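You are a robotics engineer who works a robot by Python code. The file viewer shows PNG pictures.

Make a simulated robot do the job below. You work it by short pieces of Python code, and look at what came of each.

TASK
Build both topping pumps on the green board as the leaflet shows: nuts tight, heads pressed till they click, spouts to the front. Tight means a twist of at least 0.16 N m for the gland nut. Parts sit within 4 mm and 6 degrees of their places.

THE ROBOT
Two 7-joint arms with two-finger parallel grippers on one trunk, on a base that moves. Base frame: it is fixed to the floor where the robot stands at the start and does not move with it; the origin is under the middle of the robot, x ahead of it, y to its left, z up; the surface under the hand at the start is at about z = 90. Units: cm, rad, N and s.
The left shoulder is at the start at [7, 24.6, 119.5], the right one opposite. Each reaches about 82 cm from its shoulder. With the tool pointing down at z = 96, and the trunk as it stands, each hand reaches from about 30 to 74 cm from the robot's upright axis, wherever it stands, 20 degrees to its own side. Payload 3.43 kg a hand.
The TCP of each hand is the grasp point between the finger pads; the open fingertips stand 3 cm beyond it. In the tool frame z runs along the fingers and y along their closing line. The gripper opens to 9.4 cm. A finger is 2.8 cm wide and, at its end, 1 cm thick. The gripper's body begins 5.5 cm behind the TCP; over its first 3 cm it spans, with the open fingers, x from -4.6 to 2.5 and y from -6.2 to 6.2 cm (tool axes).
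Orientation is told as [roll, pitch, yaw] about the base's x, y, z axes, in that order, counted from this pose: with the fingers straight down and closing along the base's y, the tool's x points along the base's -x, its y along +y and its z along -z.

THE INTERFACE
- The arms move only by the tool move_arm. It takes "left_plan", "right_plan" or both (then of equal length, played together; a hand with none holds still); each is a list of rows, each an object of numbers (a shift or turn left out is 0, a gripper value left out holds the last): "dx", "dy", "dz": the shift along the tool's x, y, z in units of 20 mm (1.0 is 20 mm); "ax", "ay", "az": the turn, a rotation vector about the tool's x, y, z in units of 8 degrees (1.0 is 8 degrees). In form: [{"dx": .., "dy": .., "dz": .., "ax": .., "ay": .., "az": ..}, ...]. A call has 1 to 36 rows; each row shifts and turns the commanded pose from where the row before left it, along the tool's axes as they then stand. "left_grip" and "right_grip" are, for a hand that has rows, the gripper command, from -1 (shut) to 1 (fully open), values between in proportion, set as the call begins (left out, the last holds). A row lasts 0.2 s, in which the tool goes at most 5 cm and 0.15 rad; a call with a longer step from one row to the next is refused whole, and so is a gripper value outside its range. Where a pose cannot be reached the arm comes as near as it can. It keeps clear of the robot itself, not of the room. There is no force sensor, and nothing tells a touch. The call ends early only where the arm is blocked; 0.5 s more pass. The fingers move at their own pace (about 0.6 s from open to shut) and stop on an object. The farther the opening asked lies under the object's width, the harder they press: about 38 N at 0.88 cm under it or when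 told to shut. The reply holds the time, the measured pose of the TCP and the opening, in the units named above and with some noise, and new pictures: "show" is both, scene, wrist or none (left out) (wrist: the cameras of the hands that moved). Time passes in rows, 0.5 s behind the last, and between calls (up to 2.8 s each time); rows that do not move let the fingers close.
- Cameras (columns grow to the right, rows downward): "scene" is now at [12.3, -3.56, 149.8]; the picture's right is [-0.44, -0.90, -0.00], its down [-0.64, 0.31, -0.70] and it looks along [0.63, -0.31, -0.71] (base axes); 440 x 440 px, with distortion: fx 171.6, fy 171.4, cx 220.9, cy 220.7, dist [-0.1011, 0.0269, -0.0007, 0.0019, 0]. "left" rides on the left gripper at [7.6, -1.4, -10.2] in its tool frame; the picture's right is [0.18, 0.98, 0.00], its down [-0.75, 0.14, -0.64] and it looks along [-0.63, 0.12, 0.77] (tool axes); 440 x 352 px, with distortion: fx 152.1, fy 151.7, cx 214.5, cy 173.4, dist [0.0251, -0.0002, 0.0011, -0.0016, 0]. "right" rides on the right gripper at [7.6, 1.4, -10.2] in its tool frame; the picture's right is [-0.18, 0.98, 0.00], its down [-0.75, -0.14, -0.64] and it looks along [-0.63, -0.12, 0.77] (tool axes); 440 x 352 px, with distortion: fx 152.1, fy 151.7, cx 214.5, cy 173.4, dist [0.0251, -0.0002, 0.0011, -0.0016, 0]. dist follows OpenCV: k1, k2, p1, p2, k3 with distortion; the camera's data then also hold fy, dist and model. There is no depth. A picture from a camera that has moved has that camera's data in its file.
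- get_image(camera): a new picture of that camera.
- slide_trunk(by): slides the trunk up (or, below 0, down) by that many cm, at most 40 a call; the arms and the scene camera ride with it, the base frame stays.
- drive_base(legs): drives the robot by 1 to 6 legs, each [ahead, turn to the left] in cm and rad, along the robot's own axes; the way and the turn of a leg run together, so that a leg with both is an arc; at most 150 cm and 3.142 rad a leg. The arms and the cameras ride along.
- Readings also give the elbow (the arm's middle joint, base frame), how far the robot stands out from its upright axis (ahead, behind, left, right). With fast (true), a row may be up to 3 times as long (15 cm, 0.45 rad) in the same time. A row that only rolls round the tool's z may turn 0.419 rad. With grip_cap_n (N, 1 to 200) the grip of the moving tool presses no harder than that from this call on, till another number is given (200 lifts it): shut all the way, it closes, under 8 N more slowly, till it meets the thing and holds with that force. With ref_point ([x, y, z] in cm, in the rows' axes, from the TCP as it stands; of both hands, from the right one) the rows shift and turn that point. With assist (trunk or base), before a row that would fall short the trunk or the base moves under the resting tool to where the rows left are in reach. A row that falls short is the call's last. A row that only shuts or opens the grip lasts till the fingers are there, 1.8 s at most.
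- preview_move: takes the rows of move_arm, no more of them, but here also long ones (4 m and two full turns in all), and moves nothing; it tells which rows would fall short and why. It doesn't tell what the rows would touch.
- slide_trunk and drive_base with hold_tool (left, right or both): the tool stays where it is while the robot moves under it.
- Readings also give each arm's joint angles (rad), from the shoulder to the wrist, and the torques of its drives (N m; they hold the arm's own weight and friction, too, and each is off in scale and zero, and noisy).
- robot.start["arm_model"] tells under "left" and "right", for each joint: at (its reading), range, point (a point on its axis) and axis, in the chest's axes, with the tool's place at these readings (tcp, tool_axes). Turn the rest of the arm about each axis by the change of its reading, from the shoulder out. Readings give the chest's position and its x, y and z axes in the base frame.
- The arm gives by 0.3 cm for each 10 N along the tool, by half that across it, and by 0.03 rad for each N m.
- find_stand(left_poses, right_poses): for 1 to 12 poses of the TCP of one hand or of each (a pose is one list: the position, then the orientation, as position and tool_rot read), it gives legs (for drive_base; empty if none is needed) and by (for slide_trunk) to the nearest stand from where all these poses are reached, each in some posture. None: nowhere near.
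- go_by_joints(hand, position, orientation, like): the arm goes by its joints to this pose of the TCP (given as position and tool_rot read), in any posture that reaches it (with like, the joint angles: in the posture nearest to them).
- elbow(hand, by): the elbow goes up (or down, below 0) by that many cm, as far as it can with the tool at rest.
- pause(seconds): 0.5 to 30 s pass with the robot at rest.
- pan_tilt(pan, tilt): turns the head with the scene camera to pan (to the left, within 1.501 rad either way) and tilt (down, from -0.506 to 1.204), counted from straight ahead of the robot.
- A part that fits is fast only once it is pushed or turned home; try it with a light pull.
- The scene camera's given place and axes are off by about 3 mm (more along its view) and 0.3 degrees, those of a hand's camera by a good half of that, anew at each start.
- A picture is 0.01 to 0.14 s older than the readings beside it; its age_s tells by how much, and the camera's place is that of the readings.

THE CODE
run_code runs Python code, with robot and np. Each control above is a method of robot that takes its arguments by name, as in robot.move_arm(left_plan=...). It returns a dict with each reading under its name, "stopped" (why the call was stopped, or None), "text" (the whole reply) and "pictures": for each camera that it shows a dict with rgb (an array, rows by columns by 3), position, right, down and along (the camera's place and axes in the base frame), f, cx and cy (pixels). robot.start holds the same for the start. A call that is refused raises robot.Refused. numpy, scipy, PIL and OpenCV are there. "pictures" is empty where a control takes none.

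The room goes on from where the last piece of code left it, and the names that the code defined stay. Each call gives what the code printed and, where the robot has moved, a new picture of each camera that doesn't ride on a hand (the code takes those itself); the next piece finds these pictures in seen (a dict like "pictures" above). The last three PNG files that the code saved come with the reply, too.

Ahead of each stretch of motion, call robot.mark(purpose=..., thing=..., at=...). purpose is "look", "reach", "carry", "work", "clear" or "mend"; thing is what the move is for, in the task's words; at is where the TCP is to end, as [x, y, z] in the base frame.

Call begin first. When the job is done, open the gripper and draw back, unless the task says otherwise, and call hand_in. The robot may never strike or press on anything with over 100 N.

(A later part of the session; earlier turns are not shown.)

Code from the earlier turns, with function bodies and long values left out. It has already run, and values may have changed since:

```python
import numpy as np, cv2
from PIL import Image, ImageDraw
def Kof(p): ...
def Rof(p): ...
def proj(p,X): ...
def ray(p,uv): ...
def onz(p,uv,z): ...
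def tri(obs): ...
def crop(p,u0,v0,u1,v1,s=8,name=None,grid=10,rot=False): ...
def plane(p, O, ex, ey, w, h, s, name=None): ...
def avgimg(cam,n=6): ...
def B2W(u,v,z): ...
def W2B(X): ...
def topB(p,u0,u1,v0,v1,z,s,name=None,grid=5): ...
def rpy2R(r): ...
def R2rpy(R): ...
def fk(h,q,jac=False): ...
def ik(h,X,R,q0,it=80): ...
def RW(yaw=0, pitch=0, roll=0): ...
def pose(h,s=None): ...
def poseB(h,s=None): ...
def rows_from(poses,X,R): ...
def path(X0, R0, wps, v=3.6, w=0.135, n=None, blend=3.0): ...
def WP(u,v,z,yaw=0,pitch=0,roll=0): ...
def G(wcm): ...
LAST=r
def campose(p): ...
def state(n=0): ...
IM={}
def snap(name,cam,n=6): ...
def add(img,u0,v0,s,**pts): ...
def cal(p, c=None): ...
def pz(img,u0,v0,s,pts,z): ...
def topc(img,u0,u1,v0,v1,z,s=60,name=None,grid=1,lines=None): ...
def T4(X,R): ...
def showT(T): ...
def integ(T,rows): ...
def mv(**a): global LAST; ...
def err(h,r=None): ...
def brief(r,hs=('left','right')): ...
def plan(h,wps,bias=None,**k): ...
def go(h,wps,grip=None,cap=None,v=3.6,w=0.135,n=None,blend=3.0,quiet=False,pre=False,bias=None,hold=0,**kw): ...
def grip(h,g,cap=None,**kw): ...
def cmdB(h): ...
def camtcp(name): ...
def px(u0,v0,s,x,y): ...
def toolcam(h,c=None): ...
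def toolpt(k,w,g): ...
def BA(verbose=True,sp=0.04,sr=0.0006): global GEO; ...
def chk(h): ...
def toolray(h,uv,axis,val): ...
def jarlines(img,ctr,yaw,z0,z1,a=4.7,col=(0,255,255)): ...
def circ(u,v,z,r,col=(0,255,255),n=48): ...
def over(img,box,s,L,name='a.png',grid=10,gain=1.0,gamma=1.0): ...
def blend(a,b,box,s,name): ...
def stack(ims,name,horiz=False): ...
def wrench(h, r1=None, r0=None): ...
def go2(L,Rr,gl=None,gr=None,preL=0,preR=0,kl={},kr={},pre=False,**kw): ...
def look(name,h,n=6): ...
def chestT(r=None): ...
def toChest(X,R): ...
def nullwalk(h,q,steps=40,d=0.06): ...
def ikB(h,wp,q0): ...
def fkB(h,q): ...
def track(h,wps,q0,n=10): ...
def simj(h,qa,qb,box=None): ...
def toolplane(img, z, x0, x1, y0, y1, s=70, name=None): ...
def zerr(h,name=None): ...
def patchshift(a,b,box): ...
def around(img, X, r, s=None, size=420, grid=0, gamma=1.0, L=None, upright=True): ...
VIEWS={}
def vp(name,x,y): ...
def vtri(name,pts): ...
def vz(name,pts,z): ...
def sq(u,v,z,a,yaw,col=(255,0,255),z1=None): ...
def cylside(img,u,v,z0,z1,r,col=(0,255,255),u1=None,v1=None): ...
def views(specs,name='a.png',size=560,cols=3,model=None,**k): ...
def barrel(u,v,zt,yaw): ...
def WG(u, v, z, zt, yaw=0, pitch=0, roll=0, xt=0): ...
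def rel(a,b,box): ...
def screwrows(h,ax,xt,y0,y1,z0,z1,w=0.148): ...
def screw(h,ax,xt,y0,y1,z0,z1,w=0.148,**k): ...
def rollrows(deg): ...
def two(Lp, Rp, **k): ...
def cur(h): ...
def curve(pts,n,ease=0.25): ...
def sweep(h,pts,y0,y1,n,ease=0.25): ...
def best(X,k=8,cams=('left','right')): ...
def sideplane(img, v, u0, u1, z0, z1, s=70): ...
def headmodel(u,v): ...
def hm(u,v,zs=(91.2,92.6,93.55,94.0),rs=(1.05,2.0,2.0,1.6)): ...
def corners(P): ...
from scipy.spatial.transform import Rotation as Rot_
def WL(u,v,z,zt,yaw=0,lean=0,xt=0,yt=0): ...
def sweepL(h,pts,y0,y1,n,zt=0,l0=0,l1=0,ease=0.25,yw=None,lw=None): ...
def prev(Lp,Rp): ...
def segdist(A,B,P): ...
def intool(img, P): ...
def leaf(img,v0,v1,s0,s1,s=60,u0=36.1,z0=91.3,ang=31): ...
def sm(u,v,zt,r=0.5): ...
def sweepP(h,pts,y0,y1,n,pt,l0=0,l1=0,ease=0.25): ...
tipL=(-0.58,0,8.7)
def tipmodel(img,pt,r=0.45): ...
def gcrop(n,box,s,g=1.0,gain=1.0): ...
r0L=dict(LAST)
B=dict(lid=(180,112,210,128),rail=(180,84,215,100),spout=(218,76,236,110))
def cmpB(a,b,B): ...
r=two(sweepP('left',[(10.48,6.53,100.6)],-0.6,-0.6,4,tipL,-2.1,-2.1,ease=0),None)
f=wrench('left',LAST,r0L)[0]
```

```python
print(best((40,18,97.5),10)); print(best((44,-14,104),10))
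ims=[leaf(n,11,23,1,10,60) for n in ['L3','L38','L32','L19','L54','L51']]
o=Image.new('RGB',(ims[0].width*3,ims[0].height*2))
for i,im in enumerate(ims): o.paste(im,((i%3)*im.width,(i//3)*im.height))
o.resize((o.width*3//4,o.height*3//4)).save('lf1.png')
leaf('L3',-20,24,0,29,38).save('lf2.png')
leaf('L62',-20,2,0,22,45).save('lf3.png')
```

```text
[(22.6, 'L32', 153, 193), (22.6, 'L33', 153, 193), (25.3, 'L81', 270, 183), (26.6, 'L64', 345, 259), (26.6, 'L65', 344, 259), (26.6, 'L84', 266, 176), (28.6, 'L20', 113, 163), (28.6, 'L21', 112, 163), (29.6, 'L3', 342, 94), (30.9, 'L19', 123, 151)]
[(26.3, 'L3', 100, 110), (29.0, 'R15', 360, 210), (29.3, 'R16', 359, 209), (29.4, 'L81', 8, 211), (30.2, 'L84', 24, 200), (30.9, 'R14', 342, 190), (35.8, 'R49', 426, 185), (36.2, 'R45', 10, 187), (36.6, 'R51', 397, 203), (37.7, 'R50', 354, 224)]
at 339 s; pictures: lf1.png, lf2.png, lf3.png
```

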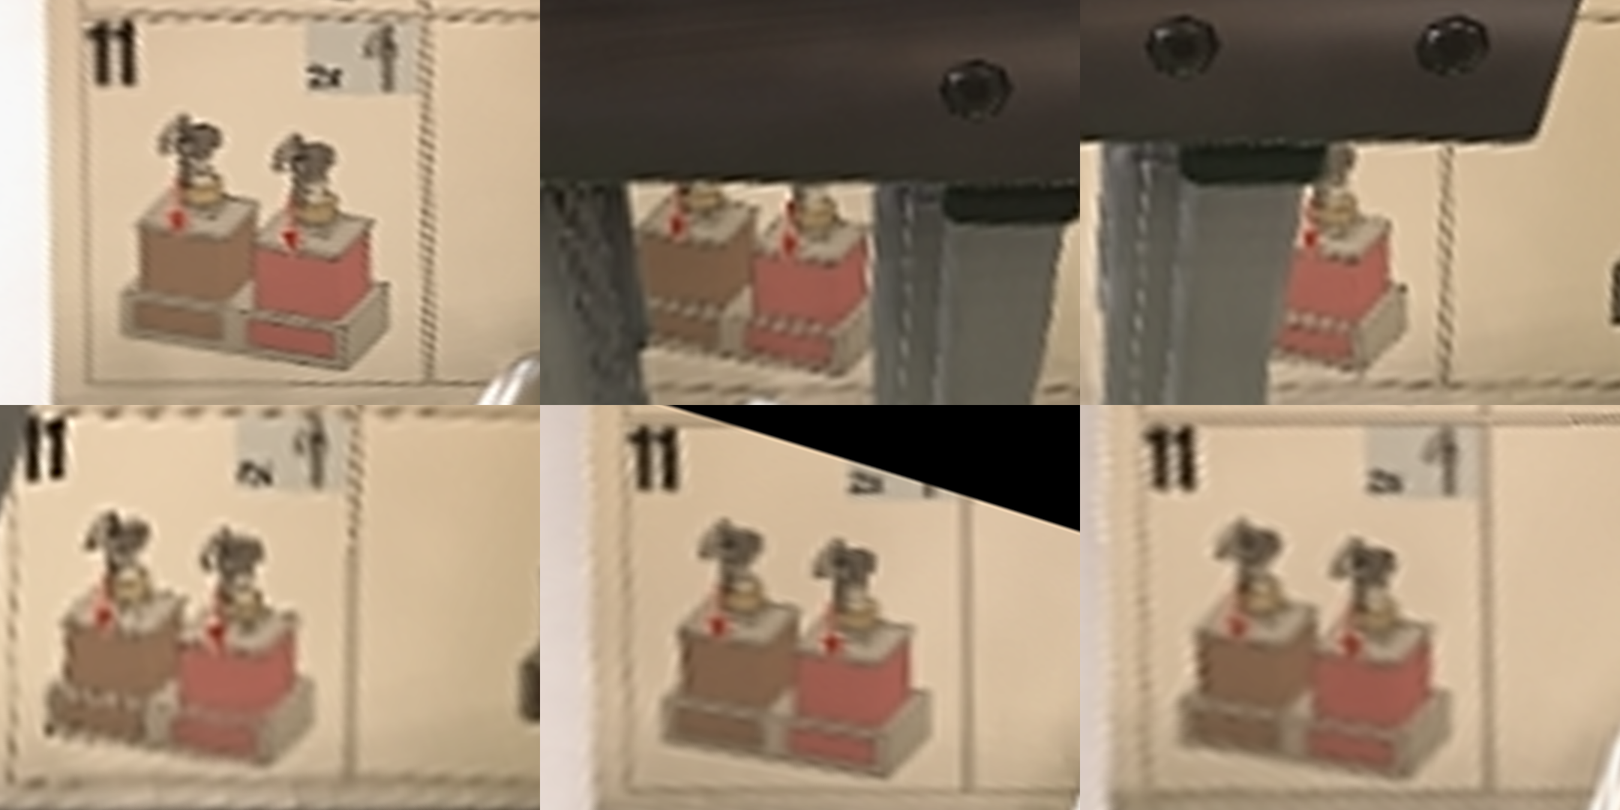

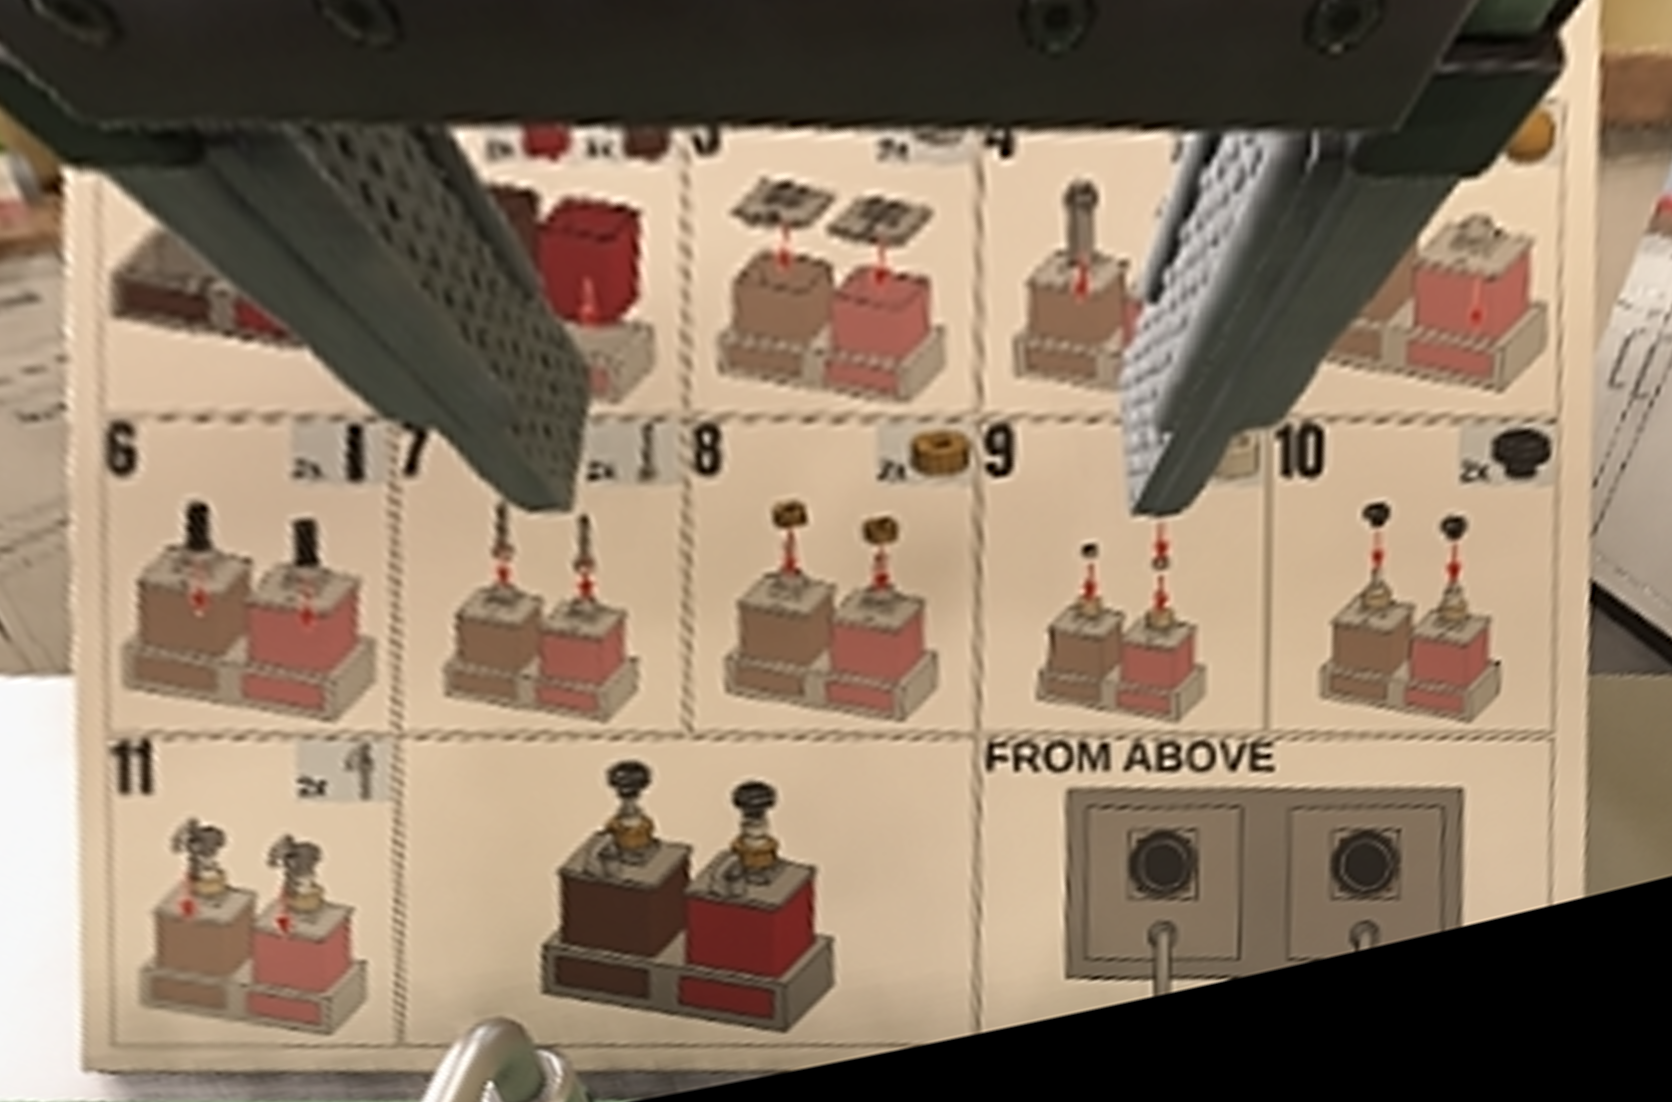

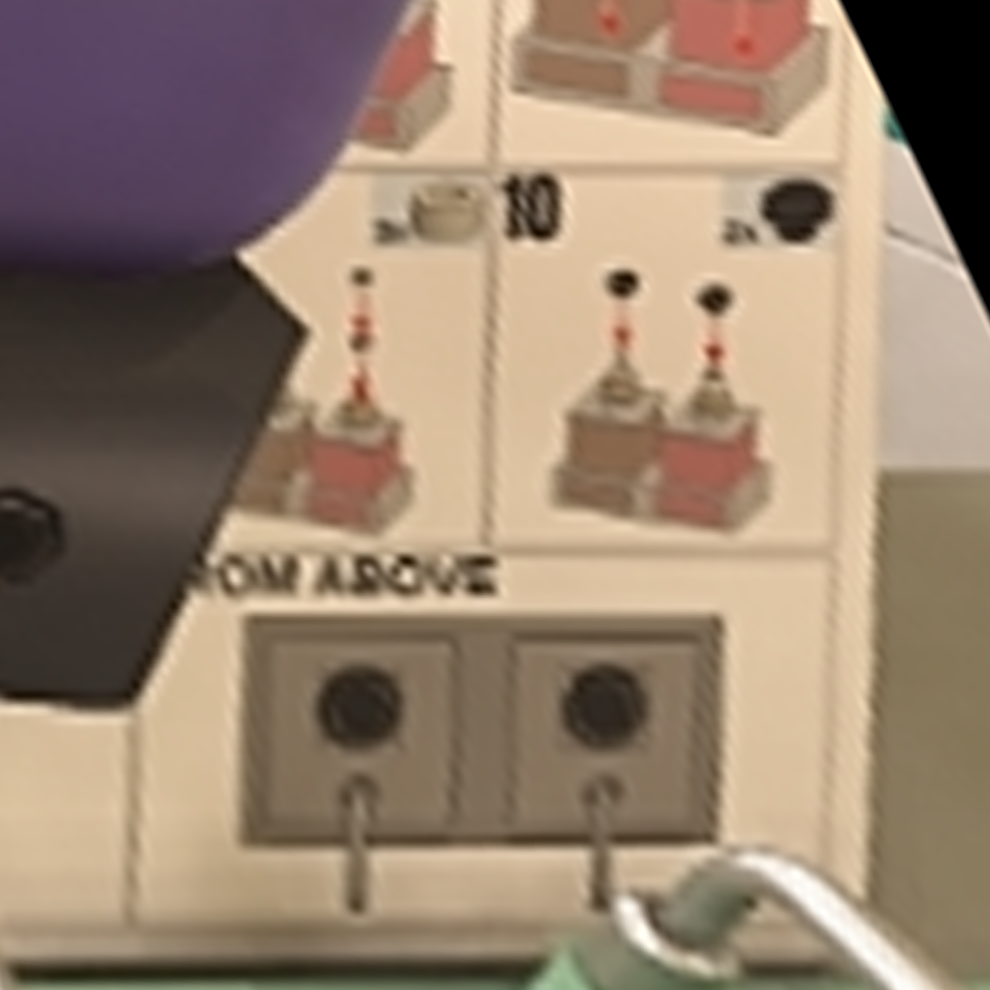

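```python
r=two(sweepP('left',[(10.56,6.53,100.05)],-0.6,-0.6,2,tipL,-2.1,-2.1,ease=0),None); brief(r,('left',)); print(wrench('left',LAST,r0L)[0])
look('L91','left',12)
robot.mark(purpose='clear',thing='spout for the chocolate pump',at=list(map(float,WP(16,24,116)[0])))
r=mv(left_plan=[{},{},{}],left_grip=G(3.0)); brief(r,('left',))
look('L92','left',12); snap('S31','scene',24)
cmpB('L91','L92',B)
stack([gcrop(n,(165,60,265,170),7,1.0,1.2) for n in ['L91','L92']],'a.png',True)
views([(n,(9,6.5,103),7) for n in ['S29','S31']],'b.png',size=600,cols=2)
```

```text
left [ 10.22   6.64 108.79] [-0.44 -2.06  0.07] w 0.82 | meas-cmd [-0.08  0.11  0.02] [ 0.06 -0.04  0.16] | q [ 2.48  0.34  0.87  1.92 -0.38 -1.34  1.42]
[ 1.7 -1.7  2.3]
L91 cam-tcp [ 10.27   6.55 108.91] [-0.46 -1.9   0.03] cam-cmd [-0.03  0.02  0.14] [0.14 0.2  0.01]
left [ 10.33   6.52 108.71] [-0.44 -2.06  0.02] w 3.01 | meas-cmd [ 0.03 -0.01 -0.06] [-0.   -0.04  0.16] | q [ 2.48  0.34  0.87  1.92 -0.38 -1.34  1.42]
L92 cam-tcp [ 10.29   6.65 108.7 ] [-0.42 -1.96 -0.01] cam-cmd [-0.01  0.12 -0.07] [ 0.18  0.14 -0.03]
L91 L92 {'lid': [-9.789999961853027, -1.590000033378601], 'rail': [-10.789999961853027, -2.0299999713897705], 'spout': [-0.4300000071525574, -3.880000114440918]}
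at 341 s; pictures: scene, a.png, b.png
```

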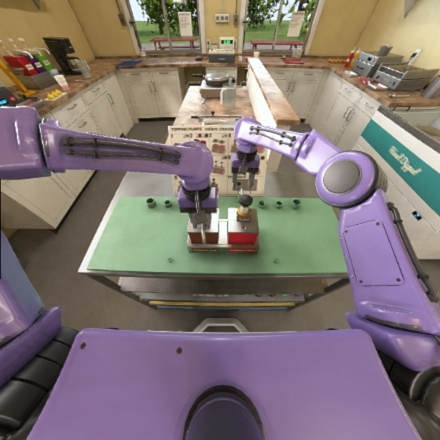

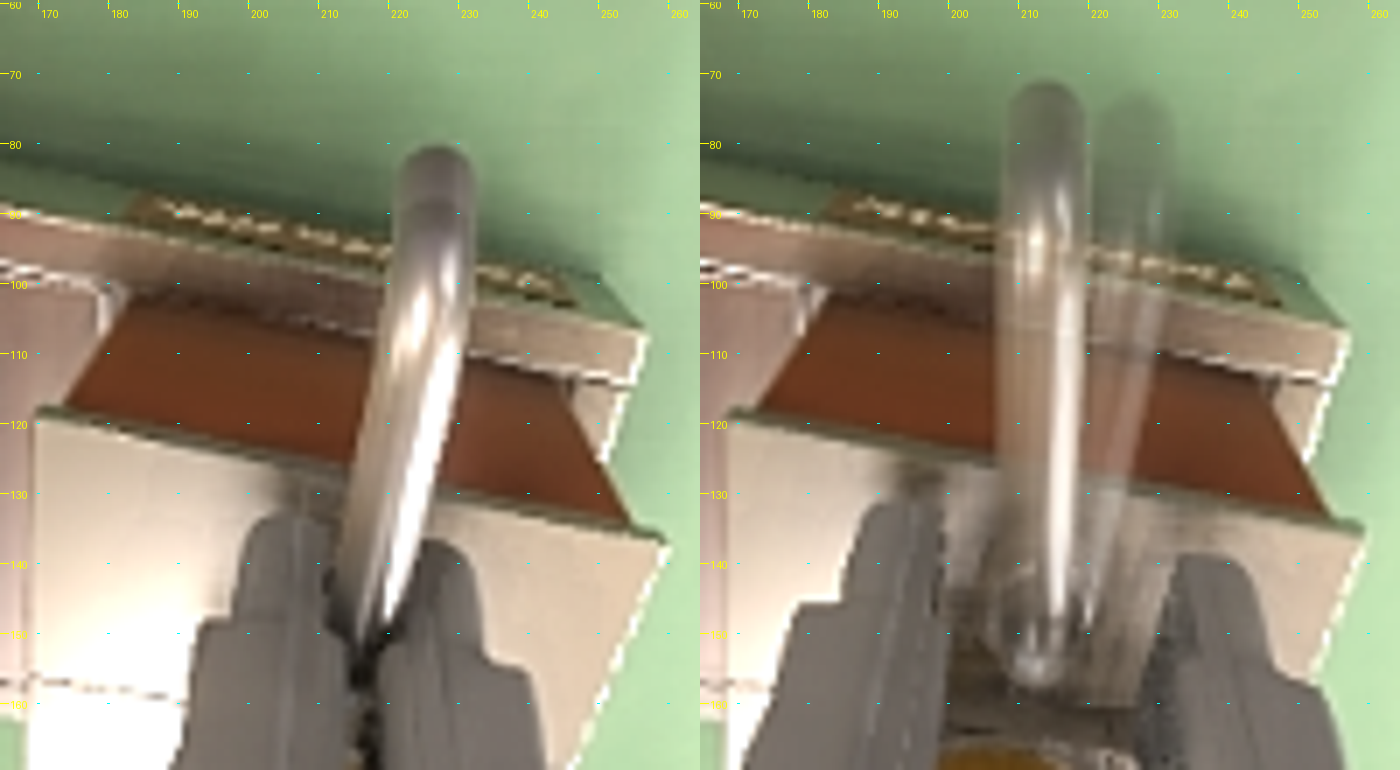

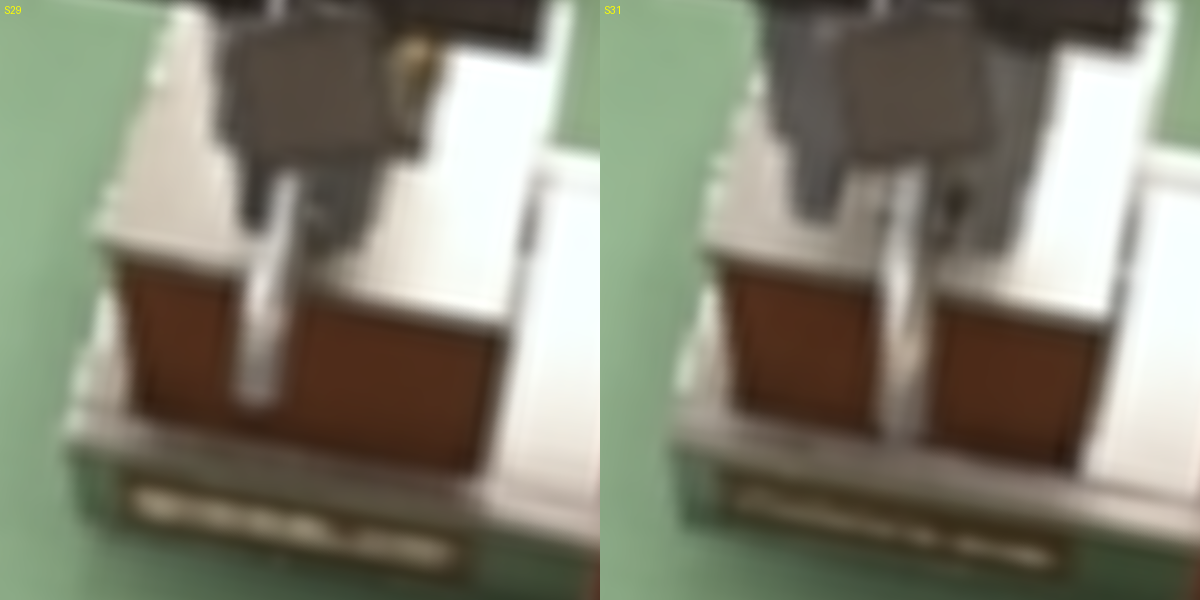

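```python
look('L93','left',12); snap('S32','scene',24)
def spoutline(u,v,z,yaw=0,pitch=0,roll=0):
    # centre line; origin = sleeve bottom centre; nozzle toward -u
    P=[(0,0,-3.85),(0,0,0),(0,0,3.1)]+[(-0.95+0.95*np.cos(a),0,3.1+0.95*np.sin(a)) for a in np.linspace(0,np.pi/2,5)]+[(-4.6,0,4.05),(-5.05,0,3.9),(-5.35,0,3.5),(-5.85,0,2.25)]
    R=Rot_.from_euler('ZYX',[yaw,-pitch,roll],degrees=True).as_matrix()
    Q=np.array(P)@R.T+[u,v,z]
    a=np.linspace(0,2*np.pi,40); out=[(np.array([B2W(*q) for q in Q]),(0,255,255))]
    for zz,rr in ((0,0.9),(1.55,0.9)):
        C=np.c_[rr*np.cos(a),rr*np.sin(a),np.full(40,zz)]@R.T+[u,v,z]; out.append((np.array([B2W(*q) for q in C]),(255,0,0)))
    C=np.c_[0.45*np.cos(a)*0.93-5.85,0.45*np.sin(a),2.25-0.45*np.cos(a)*0.37]@R.T+[u,v,z]; out.append((np.array([B2W(*q) for q in C]),(255,255,0)))
    return out
views([('L91',(7.5,6.5,106.5),4.5),('L93',(7.5,6.5,106.5),4.5),('S32',(7.5,6.5,106),5)],'a.png',size=560,cols=3,model=lambda i:spoutline(10.58,6.57,103.9,-0.5))
views([('L38',(31,7.6,97.5),4.5),('L82',(30.3,7.6,98),4.5),('L51',(31,7.6,97.5),4.5)],'b.png',size=560,cols=3,model=lambda i:spoutline(33.3,7.63,95.43,-0.3,2.1))
gcrop('L93',(165,60,265,170),8,1.0,1.3).save('c.png')
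```

```text
L93 cam-tcp [ 10.29   6.65 108.71] [-0.42 -1.95 -0.01] cam-cmd [-0.01  0.12 -0.06] [ 0.18  0.15 -0.03]
at 341 s; pictures: a.png, b.png, c.png
```

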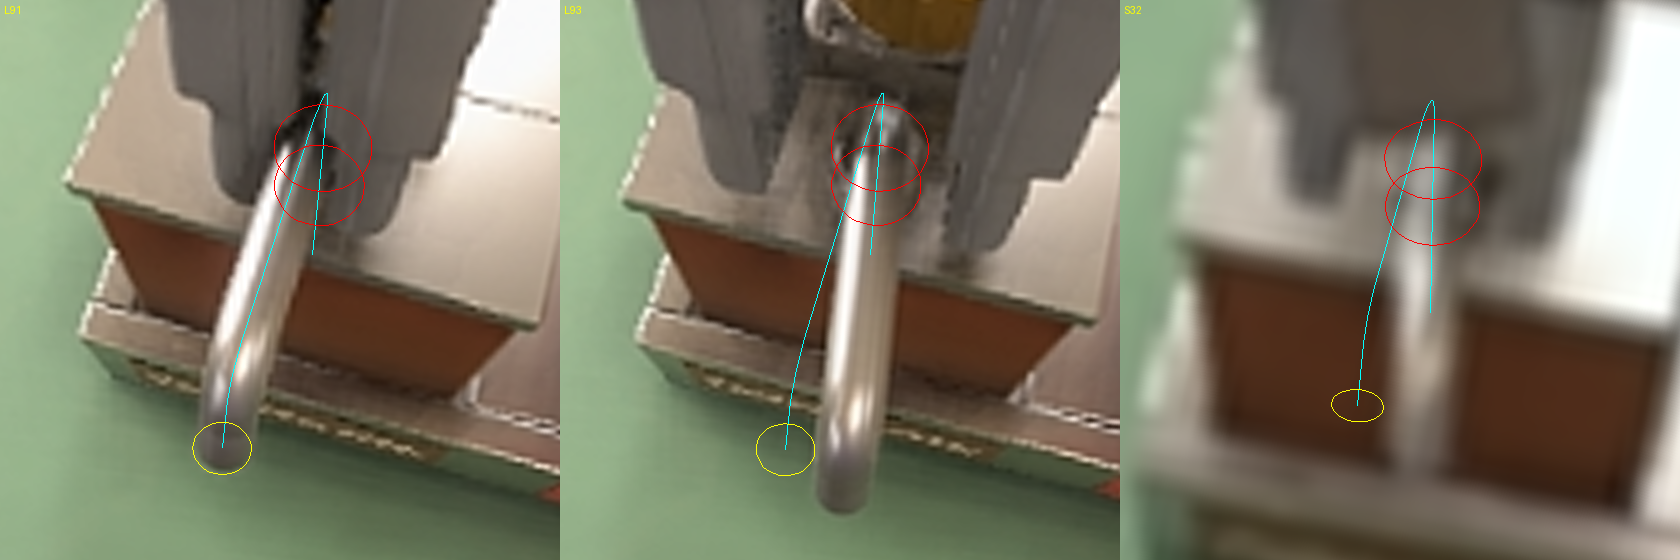

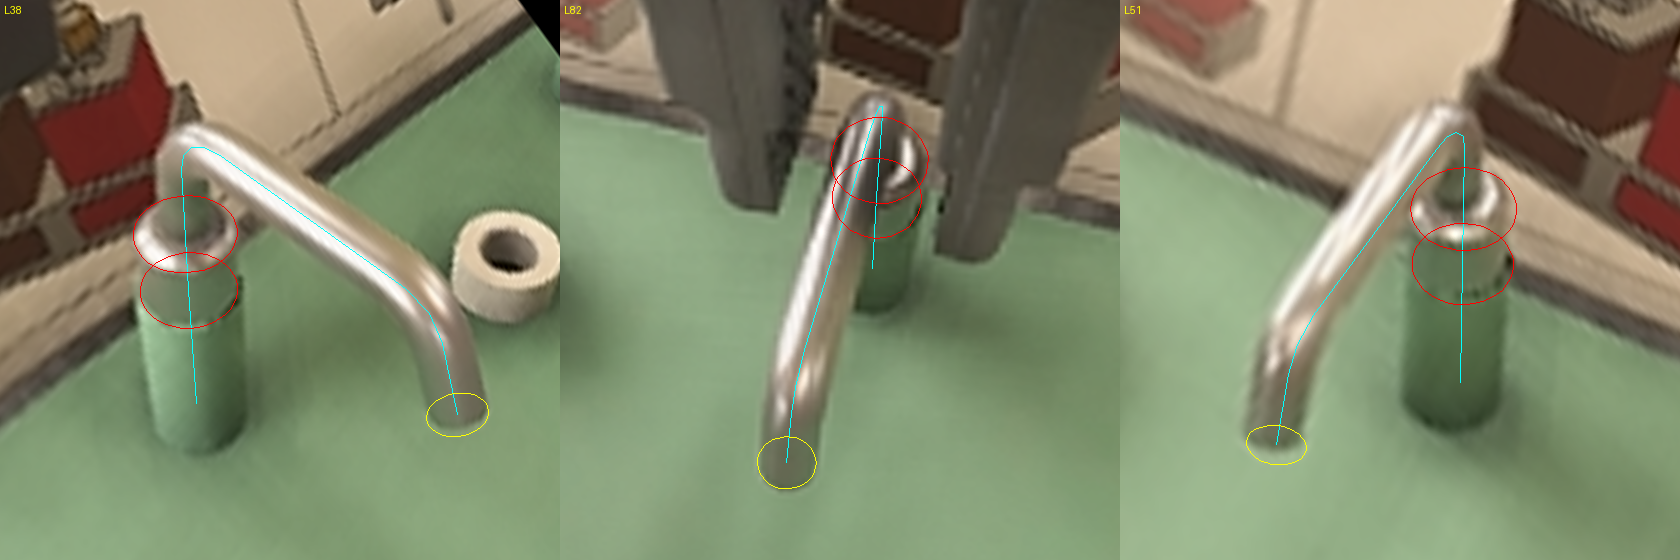

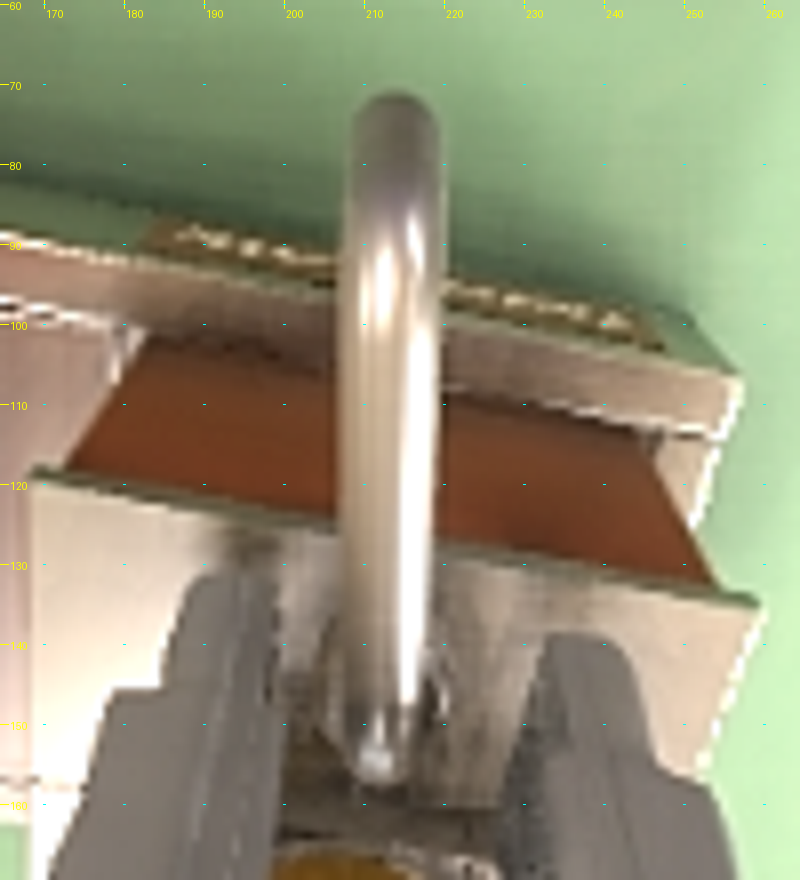

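```python
from scipy.optimize import least_squares
def sppt(p,prm):
    u,v,z,yaw,pitch,roll=prm
    R=Rot_.from_euler('ZYX',[yaw,-pitch,roll],degrees=True).as_matrix(); return R@np.array(p)+[u,v,z]
def toview(name,k,Pb):
    geo,size,cols=VIEWS[name]; img,O_,ex,ey,s=geo[k]; p=cal(img); d=np.cross(ex,ey); dd=B2W(*Pb)-p['position']
    Q=p['position']+dd*((O_-p['position'])@d)/(dd@d)-O_
    return np.array([Q@ex*s+(k%cols)*size,Q@ey*s+(k//cols)*size])
def res(x):
    prm=(10.58,6.57,103.87+0.9*np.sin(np.radians(abs(x[1]))),*x)
    return np.r_[toview('a.png',1,sppt((-5.85,0,2.25),prm))-[842,489],toview('a.png',1,sppt((-0.35,0,3.8),prm))-[887,121],0.5*(toview('a.png',2,sppt((-5.85,0,2.25),prm))-[1420,455])]
s=least_squares(res,[5,5,0]); print(s.x,np.round(s.fun,1))
xx=s.x
views([('L93',(7.5,6.5,106.5),4.5),('S32',(7.5,6.5,106),5)],'b.png',size=600,cols=2,model=lambda i:spoutline(10.58,6.57,104.0,*xx))
```

```text
[8.41616344 8.06030561 1.36869473] [ 2.8 -5.2 -0.6  5.3 -4.4 -4. ]
at 341 s; pictures: b.png
```

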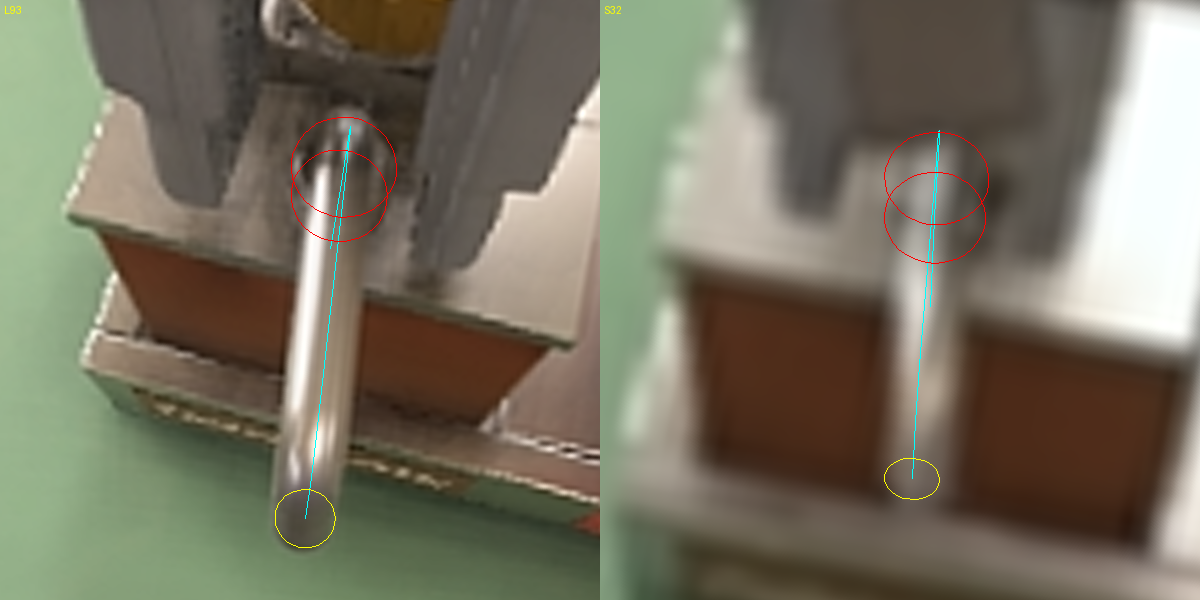

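```python
robot.mark(purpose='mend',thing='spout for the chocolate pump',at=list(map(float,WP(10.1,6.53,108.6)[0])))
r=two([WP(10.2,6.53,109.1,-0.6),WP(10.1,6.53,109.25,-0.6)],None); brief(r,('left',))
r=mv(left_plan=[{}]*7,left_grip=-1,grip_cap_n=6); brief(r,('left',)); r0L=dict(LAST)
look('L94','left',12)
if r['left_gripper_width']<1.1:
    r=two([WP(10.1,6.53,z_,-0.6) for z_ in (109.0,108.75,108.5,108.25)],None); brief(r,('left',)); print(wrench('left',LAST,r0L)[0])
look('L95','left',12); snap('S33','scene',24)
views([('L94',(7.5,6.5,106.5),4.5),('L95',(7.5,6.5,106.5),4.5),('S33',(7.5,6.5,106),5)],'a.png',size=560,cols=3,model=lambda i:spoutline(10.58,6.57,103.87,-0.5))
```

```text
left [ 10.05   6.59 109.16] [-0.33 -0.34  0.  ] w 3.01 | meas-cmd [-0.05  0.06 -0.09] [0.   0.34 0.27] | q [ 2.5   0.34  0.87  1.94 -0.4  -1.32  1.43]
left [ 10.1    6.61 109.21] [-0.33 -0.34  0.  ] w 0.91 | meas-cmd [-0.    0.08 -0.04] [0.   0.34 0.27] | q [ 2.5   0.34  0.87  1.94 -0.4  -1.32  1.43]
L94 cam-tcp [ 10.22   6.55 109.17] [-0.52 -0.42 -0.04] cam-cmd [ 0.12  0.02 -0.08] [ 0.08 -0.42 -0.04]
left [ 10.21   6.58 108.6 ] [-0.38 -0.12 -0.17] w 0.91 | meas-cmd [0.11 0.05 0.35] [-0.17  0.12  0.22] | q [ 2.49  0.35  0.87  1.94 -0.42 -1.31  1.44]
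[ 4.6 -1.8 11.8]
L95 cam-tcp [ 10.25   6.44 108.8 ] [-0.42 -0.05 -0.22] cam-cmd [ 0.15 -0.09  0.55] [ 0.18 -0.05 -0.22]
at 346 s; pictures: scene, a.png
```

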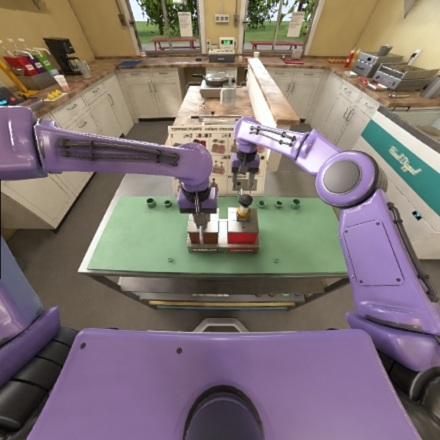

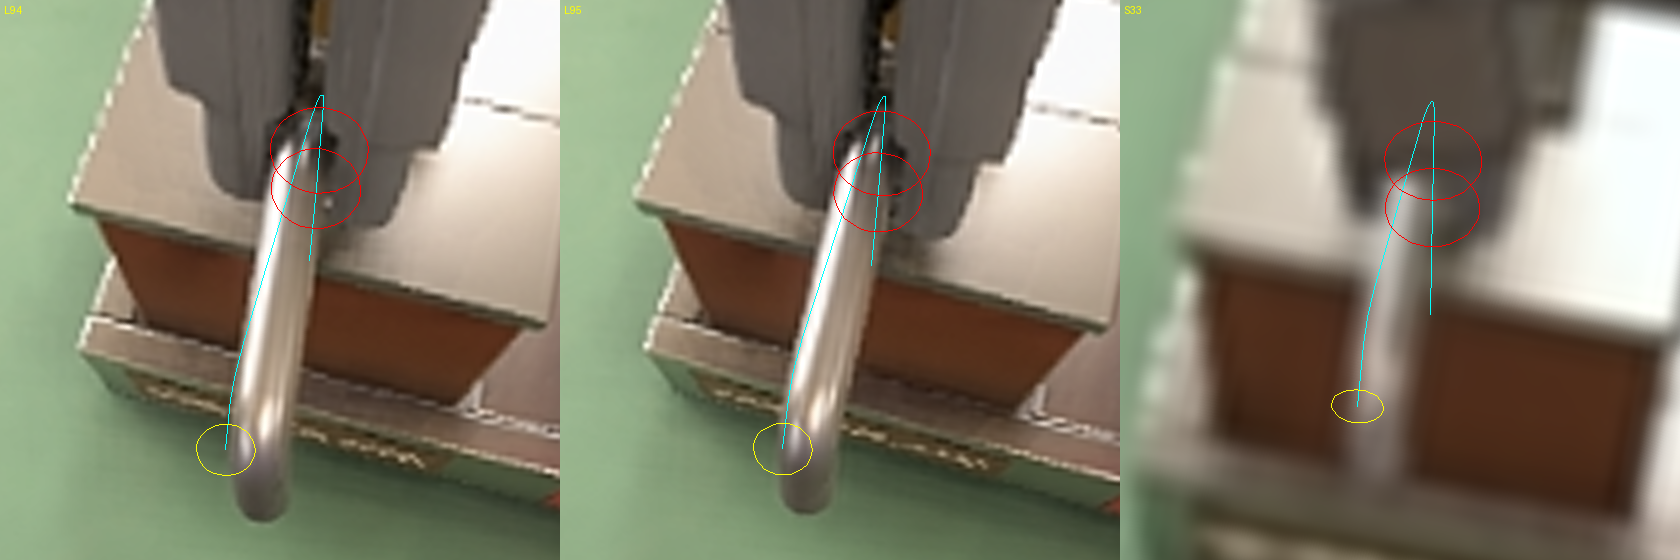

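```python
r=two([WP(10.22,6.53,108.22,-0.6),WP(10.35,6.53,108.18,-0.6),WP(10.48,6.53,108.15,-0.6)],None); brief(r,('left',)); print(wrench('left',LAST,r0L)[0])
look('L96','left',12); snap('S34','scene',24)
views([('L95',(7.5,6.5,106.5),4.5),('L96',(7.5,6.5,106.5),4.5),('S34',(7.5,6.5,106),5)],'a.png',size=560,cols=3,model=lambda i:spoutline(10.58,6.57,103.87,-0.5))
```

```text
left [ 10.5    6.46 108.64] [-0.33 -0.23 -0.17] w 0.92 | meas-cmd [ 0.02 -0.07  0.49] [-0.17  0.23  0.27] | q [ 2.48  0.34  0.87  1.92 -0.42 -1.31  1.43]
[-1.4  1.7 11.5]
L96 cam-tcp [ 10.47   6.46 108.59] [-0.35 -0.22 -0.18] cam-cmd [-0.01 -0.07  0.44] [ 0.25 -0.22 -0.18]
at 347 s; pictures: scene, a.png
```

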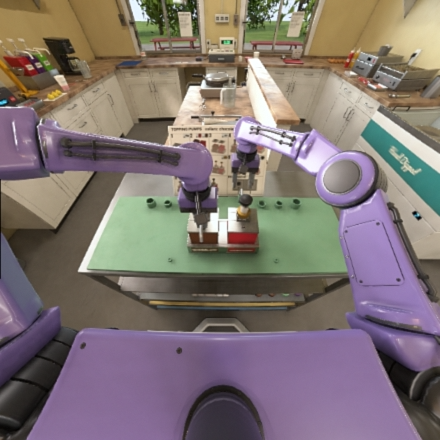

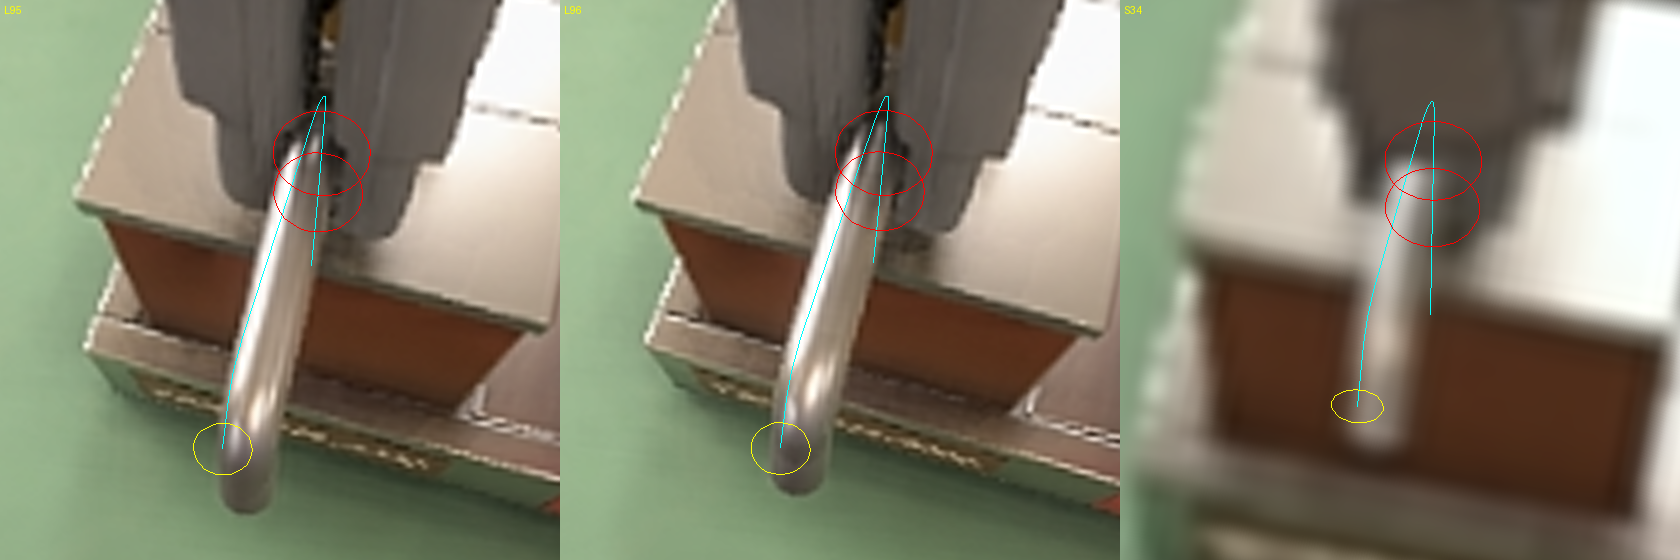

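```python
r=two([WP(10.6,6.55,108.15,-0.6),WP(10.72,6.57,108.15,-0.6)],None); brief(r,('left',)); print(wrench('left',LAST,r0L)[0])
look('L97','left',12)
r=mv(left_plan=[{}]*3,left_grip=-1,grip_cap_n=25); brief(r,('left',)); print(wrench('left',LAST,r0L)[0])
look('L98','left',12); snap('S35','scene',24)
views([('L97',(7.5,6.5,106.5),4.5),('L98',(7.5,6.5,106.5),4.5),('S35',(7.5,6.5,106),5)],'a.png',size=560,cols=3,model=lambda i:spoutline(10.58,6.57,103.87,-0.5))
stack([toolplane(n,2.6,0,7.5,-2,2,90) for n in ['L91','L96','L98']],'b.png',True)
```

```text
left [ 10.5    6.48 108.6 ] [-0.27 -0.29 -0.11] w 0.9 | meas-cmd [-0.22 -0.09  0.45] [-0.11  0.29  0.33] | q [ 2.48  0.34  0.87  1.92 -0.42 -1.32  1.43]
[-4.2  0.3 10.1]
L97 cam-tcp [ 10.69   6.49 108.7 ] [-0.41 -0.31 -0.2 ] cam-cmd [-0.03 -0.08  0.55] [ 0.19 -0.31 -0.2 ]
left [ 10.55   6.51 108.61] [-0.33 -0.06 -0.17] w 0.84 | meas-cmd [-0.17 -0.06  0.46] [-0.17  0.06  0.27] | q [ 2.48  0.34  0.87  1.92 -0.42 -1.31  1.42]
[-4.2  0.8  9.6]
L98 cam-tcp [ 10.57   6.71 108.68] [-0.5  -0.11 -0.12] cam-cmd [-0.15  0.14  0.53] [ 0.1  -0.11 -0.12]
at 349 s; pictures: scene, a.png, b.png
```

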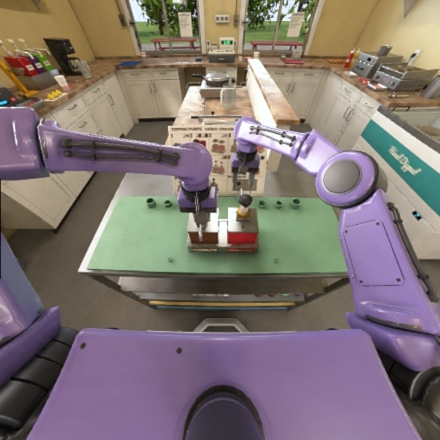

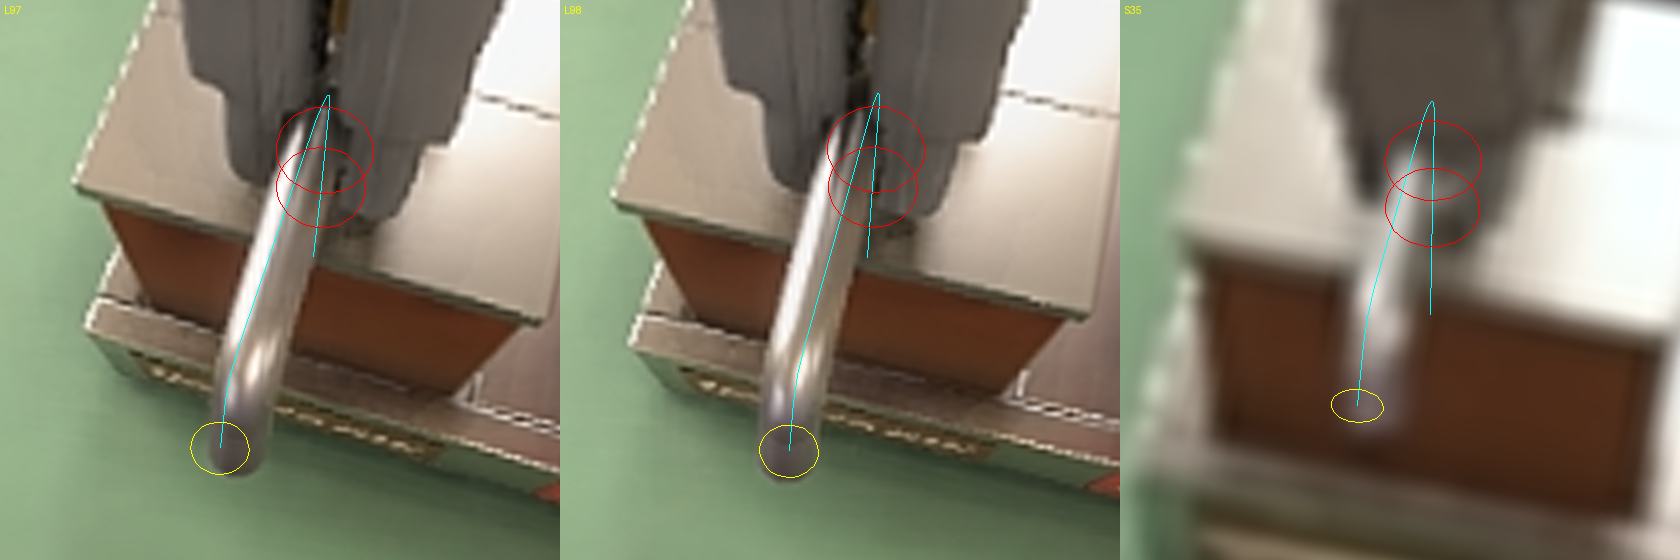

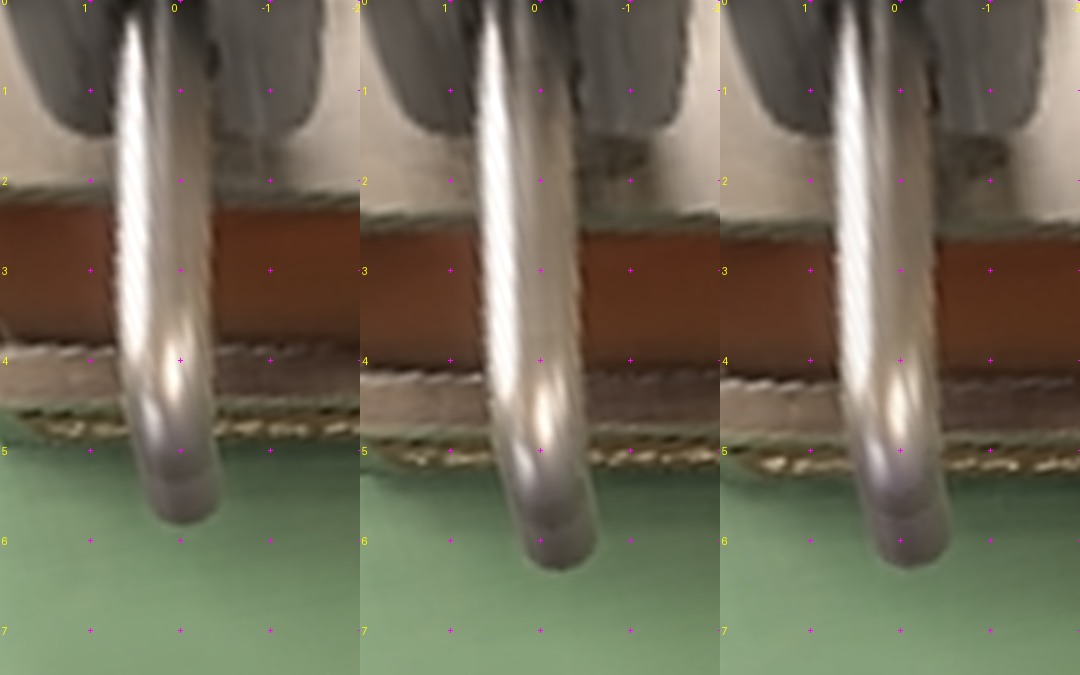

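```python
B2=dict(lid=(172,112,206,132),spout=(218,70,236,100))
def lidrow(n):
    # lid front edge, rail edge in tool-plane coordinates (sub-pixel) at y=-2..-1 px columns
    im=IM[n]['rgb'].astype(float); out=[]
    for c0,c1,r0,r1 in ((184,196,108,130),(236,246,118,140)):
        p=im[r0:r1,c0:c1,2].mean(1); g=np.gradient(p); k=np.argmax(g[2:-2])+2; w=np.clip(g[k-2:k+3],0,None); out.append(round(r0+float((w*np.arange(k-2,k+3)).sum()/w.sum()),2))
    return out
print(lidrow('L98'))
for i,zs in enumerate([(108.5,108.8),(108.95,),(109.15,),(109.4,)]):
    r=two([WP(10.58,6.55,z_,-0.6) for z_ in zs],None); snap('Lt%d'%i,'left',8)
    print(zs[-1],wrench('left',LAST,r0L)[0],np.round(err('left')[0],2),lidrow('Lt%d'%i),r['left_joint torques'])
r=two([WP(10.58,6.55,z_,-0.6) for z_ in (110.3,111.4,112.5,113.5)],None); brief(r,('left',))
look('L99','left',16); snap('S36','scene',24)
tip2=(0.0,0,8.6); tp=tipmodel('L99',tip2); print(tp)
stack([gcrop(n,(195,105,235,150),14,1.0,1.5) for n in ['L85','L99']],'a.png',True)
topc('L99',8,13,4,9,103.83,140,'b.png')
views([('S26',(10.5,6.5,106),5),('S36',(10.5,6.5,106),5)],'c.png',size=500,cols=2)
```

```text
[119.19, 128.66]
108.8 [ 1.9 -2.3 -2.2] [ 0.11 -0.01 -0.09] [118.73, 127.94] [14.25, 3.09, 4.81, -4.52, -0.16, -0.17, 0.18]
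108.95 [-0.9  0.6 -2.6] [ 0.04  0.11 -0.13] [117.86, 127.06] [14.21, 2.52, 4.95, -5.14, -0.01, -0.13, 0.18]
109.15 [-0.7 -0.3 -3.1] [-0.01 -0.   -0.17] [116.98, 126.46] [14.19, 3.01, 5.01, -5.25, 0.0, -0.1, 0.17]
109.4 [ 1.3 -1.2 -2.6] [-0.02 -0.05 -0.18] [116.11, 125.57] [14.1, 3.09, 5.07, -4.71, 0.0, -0.09, 0.22]
left [ 10.63   6.63 113.47] [-0.44 -0.06 -0.17] w 0.83 | meas-cmd [ 0.05  0.08 -0.03] [-0.17  0.06  0.16] | q [ 2.55  0.36  0.91  1.88 -0.3  -1.45  1.43]
L99 cam-tcp [ 10.56   6.55 113.44] [-0.67 -0.17 -0.1 ] cam-cmd [-0.02  0.   -0.06] [-0.07 -0.17 -0.1 ]
[ 10.52965574   6.53970018 104.83513982]
at 353 s; pictures: scene, a.png, b.png, c.png
```

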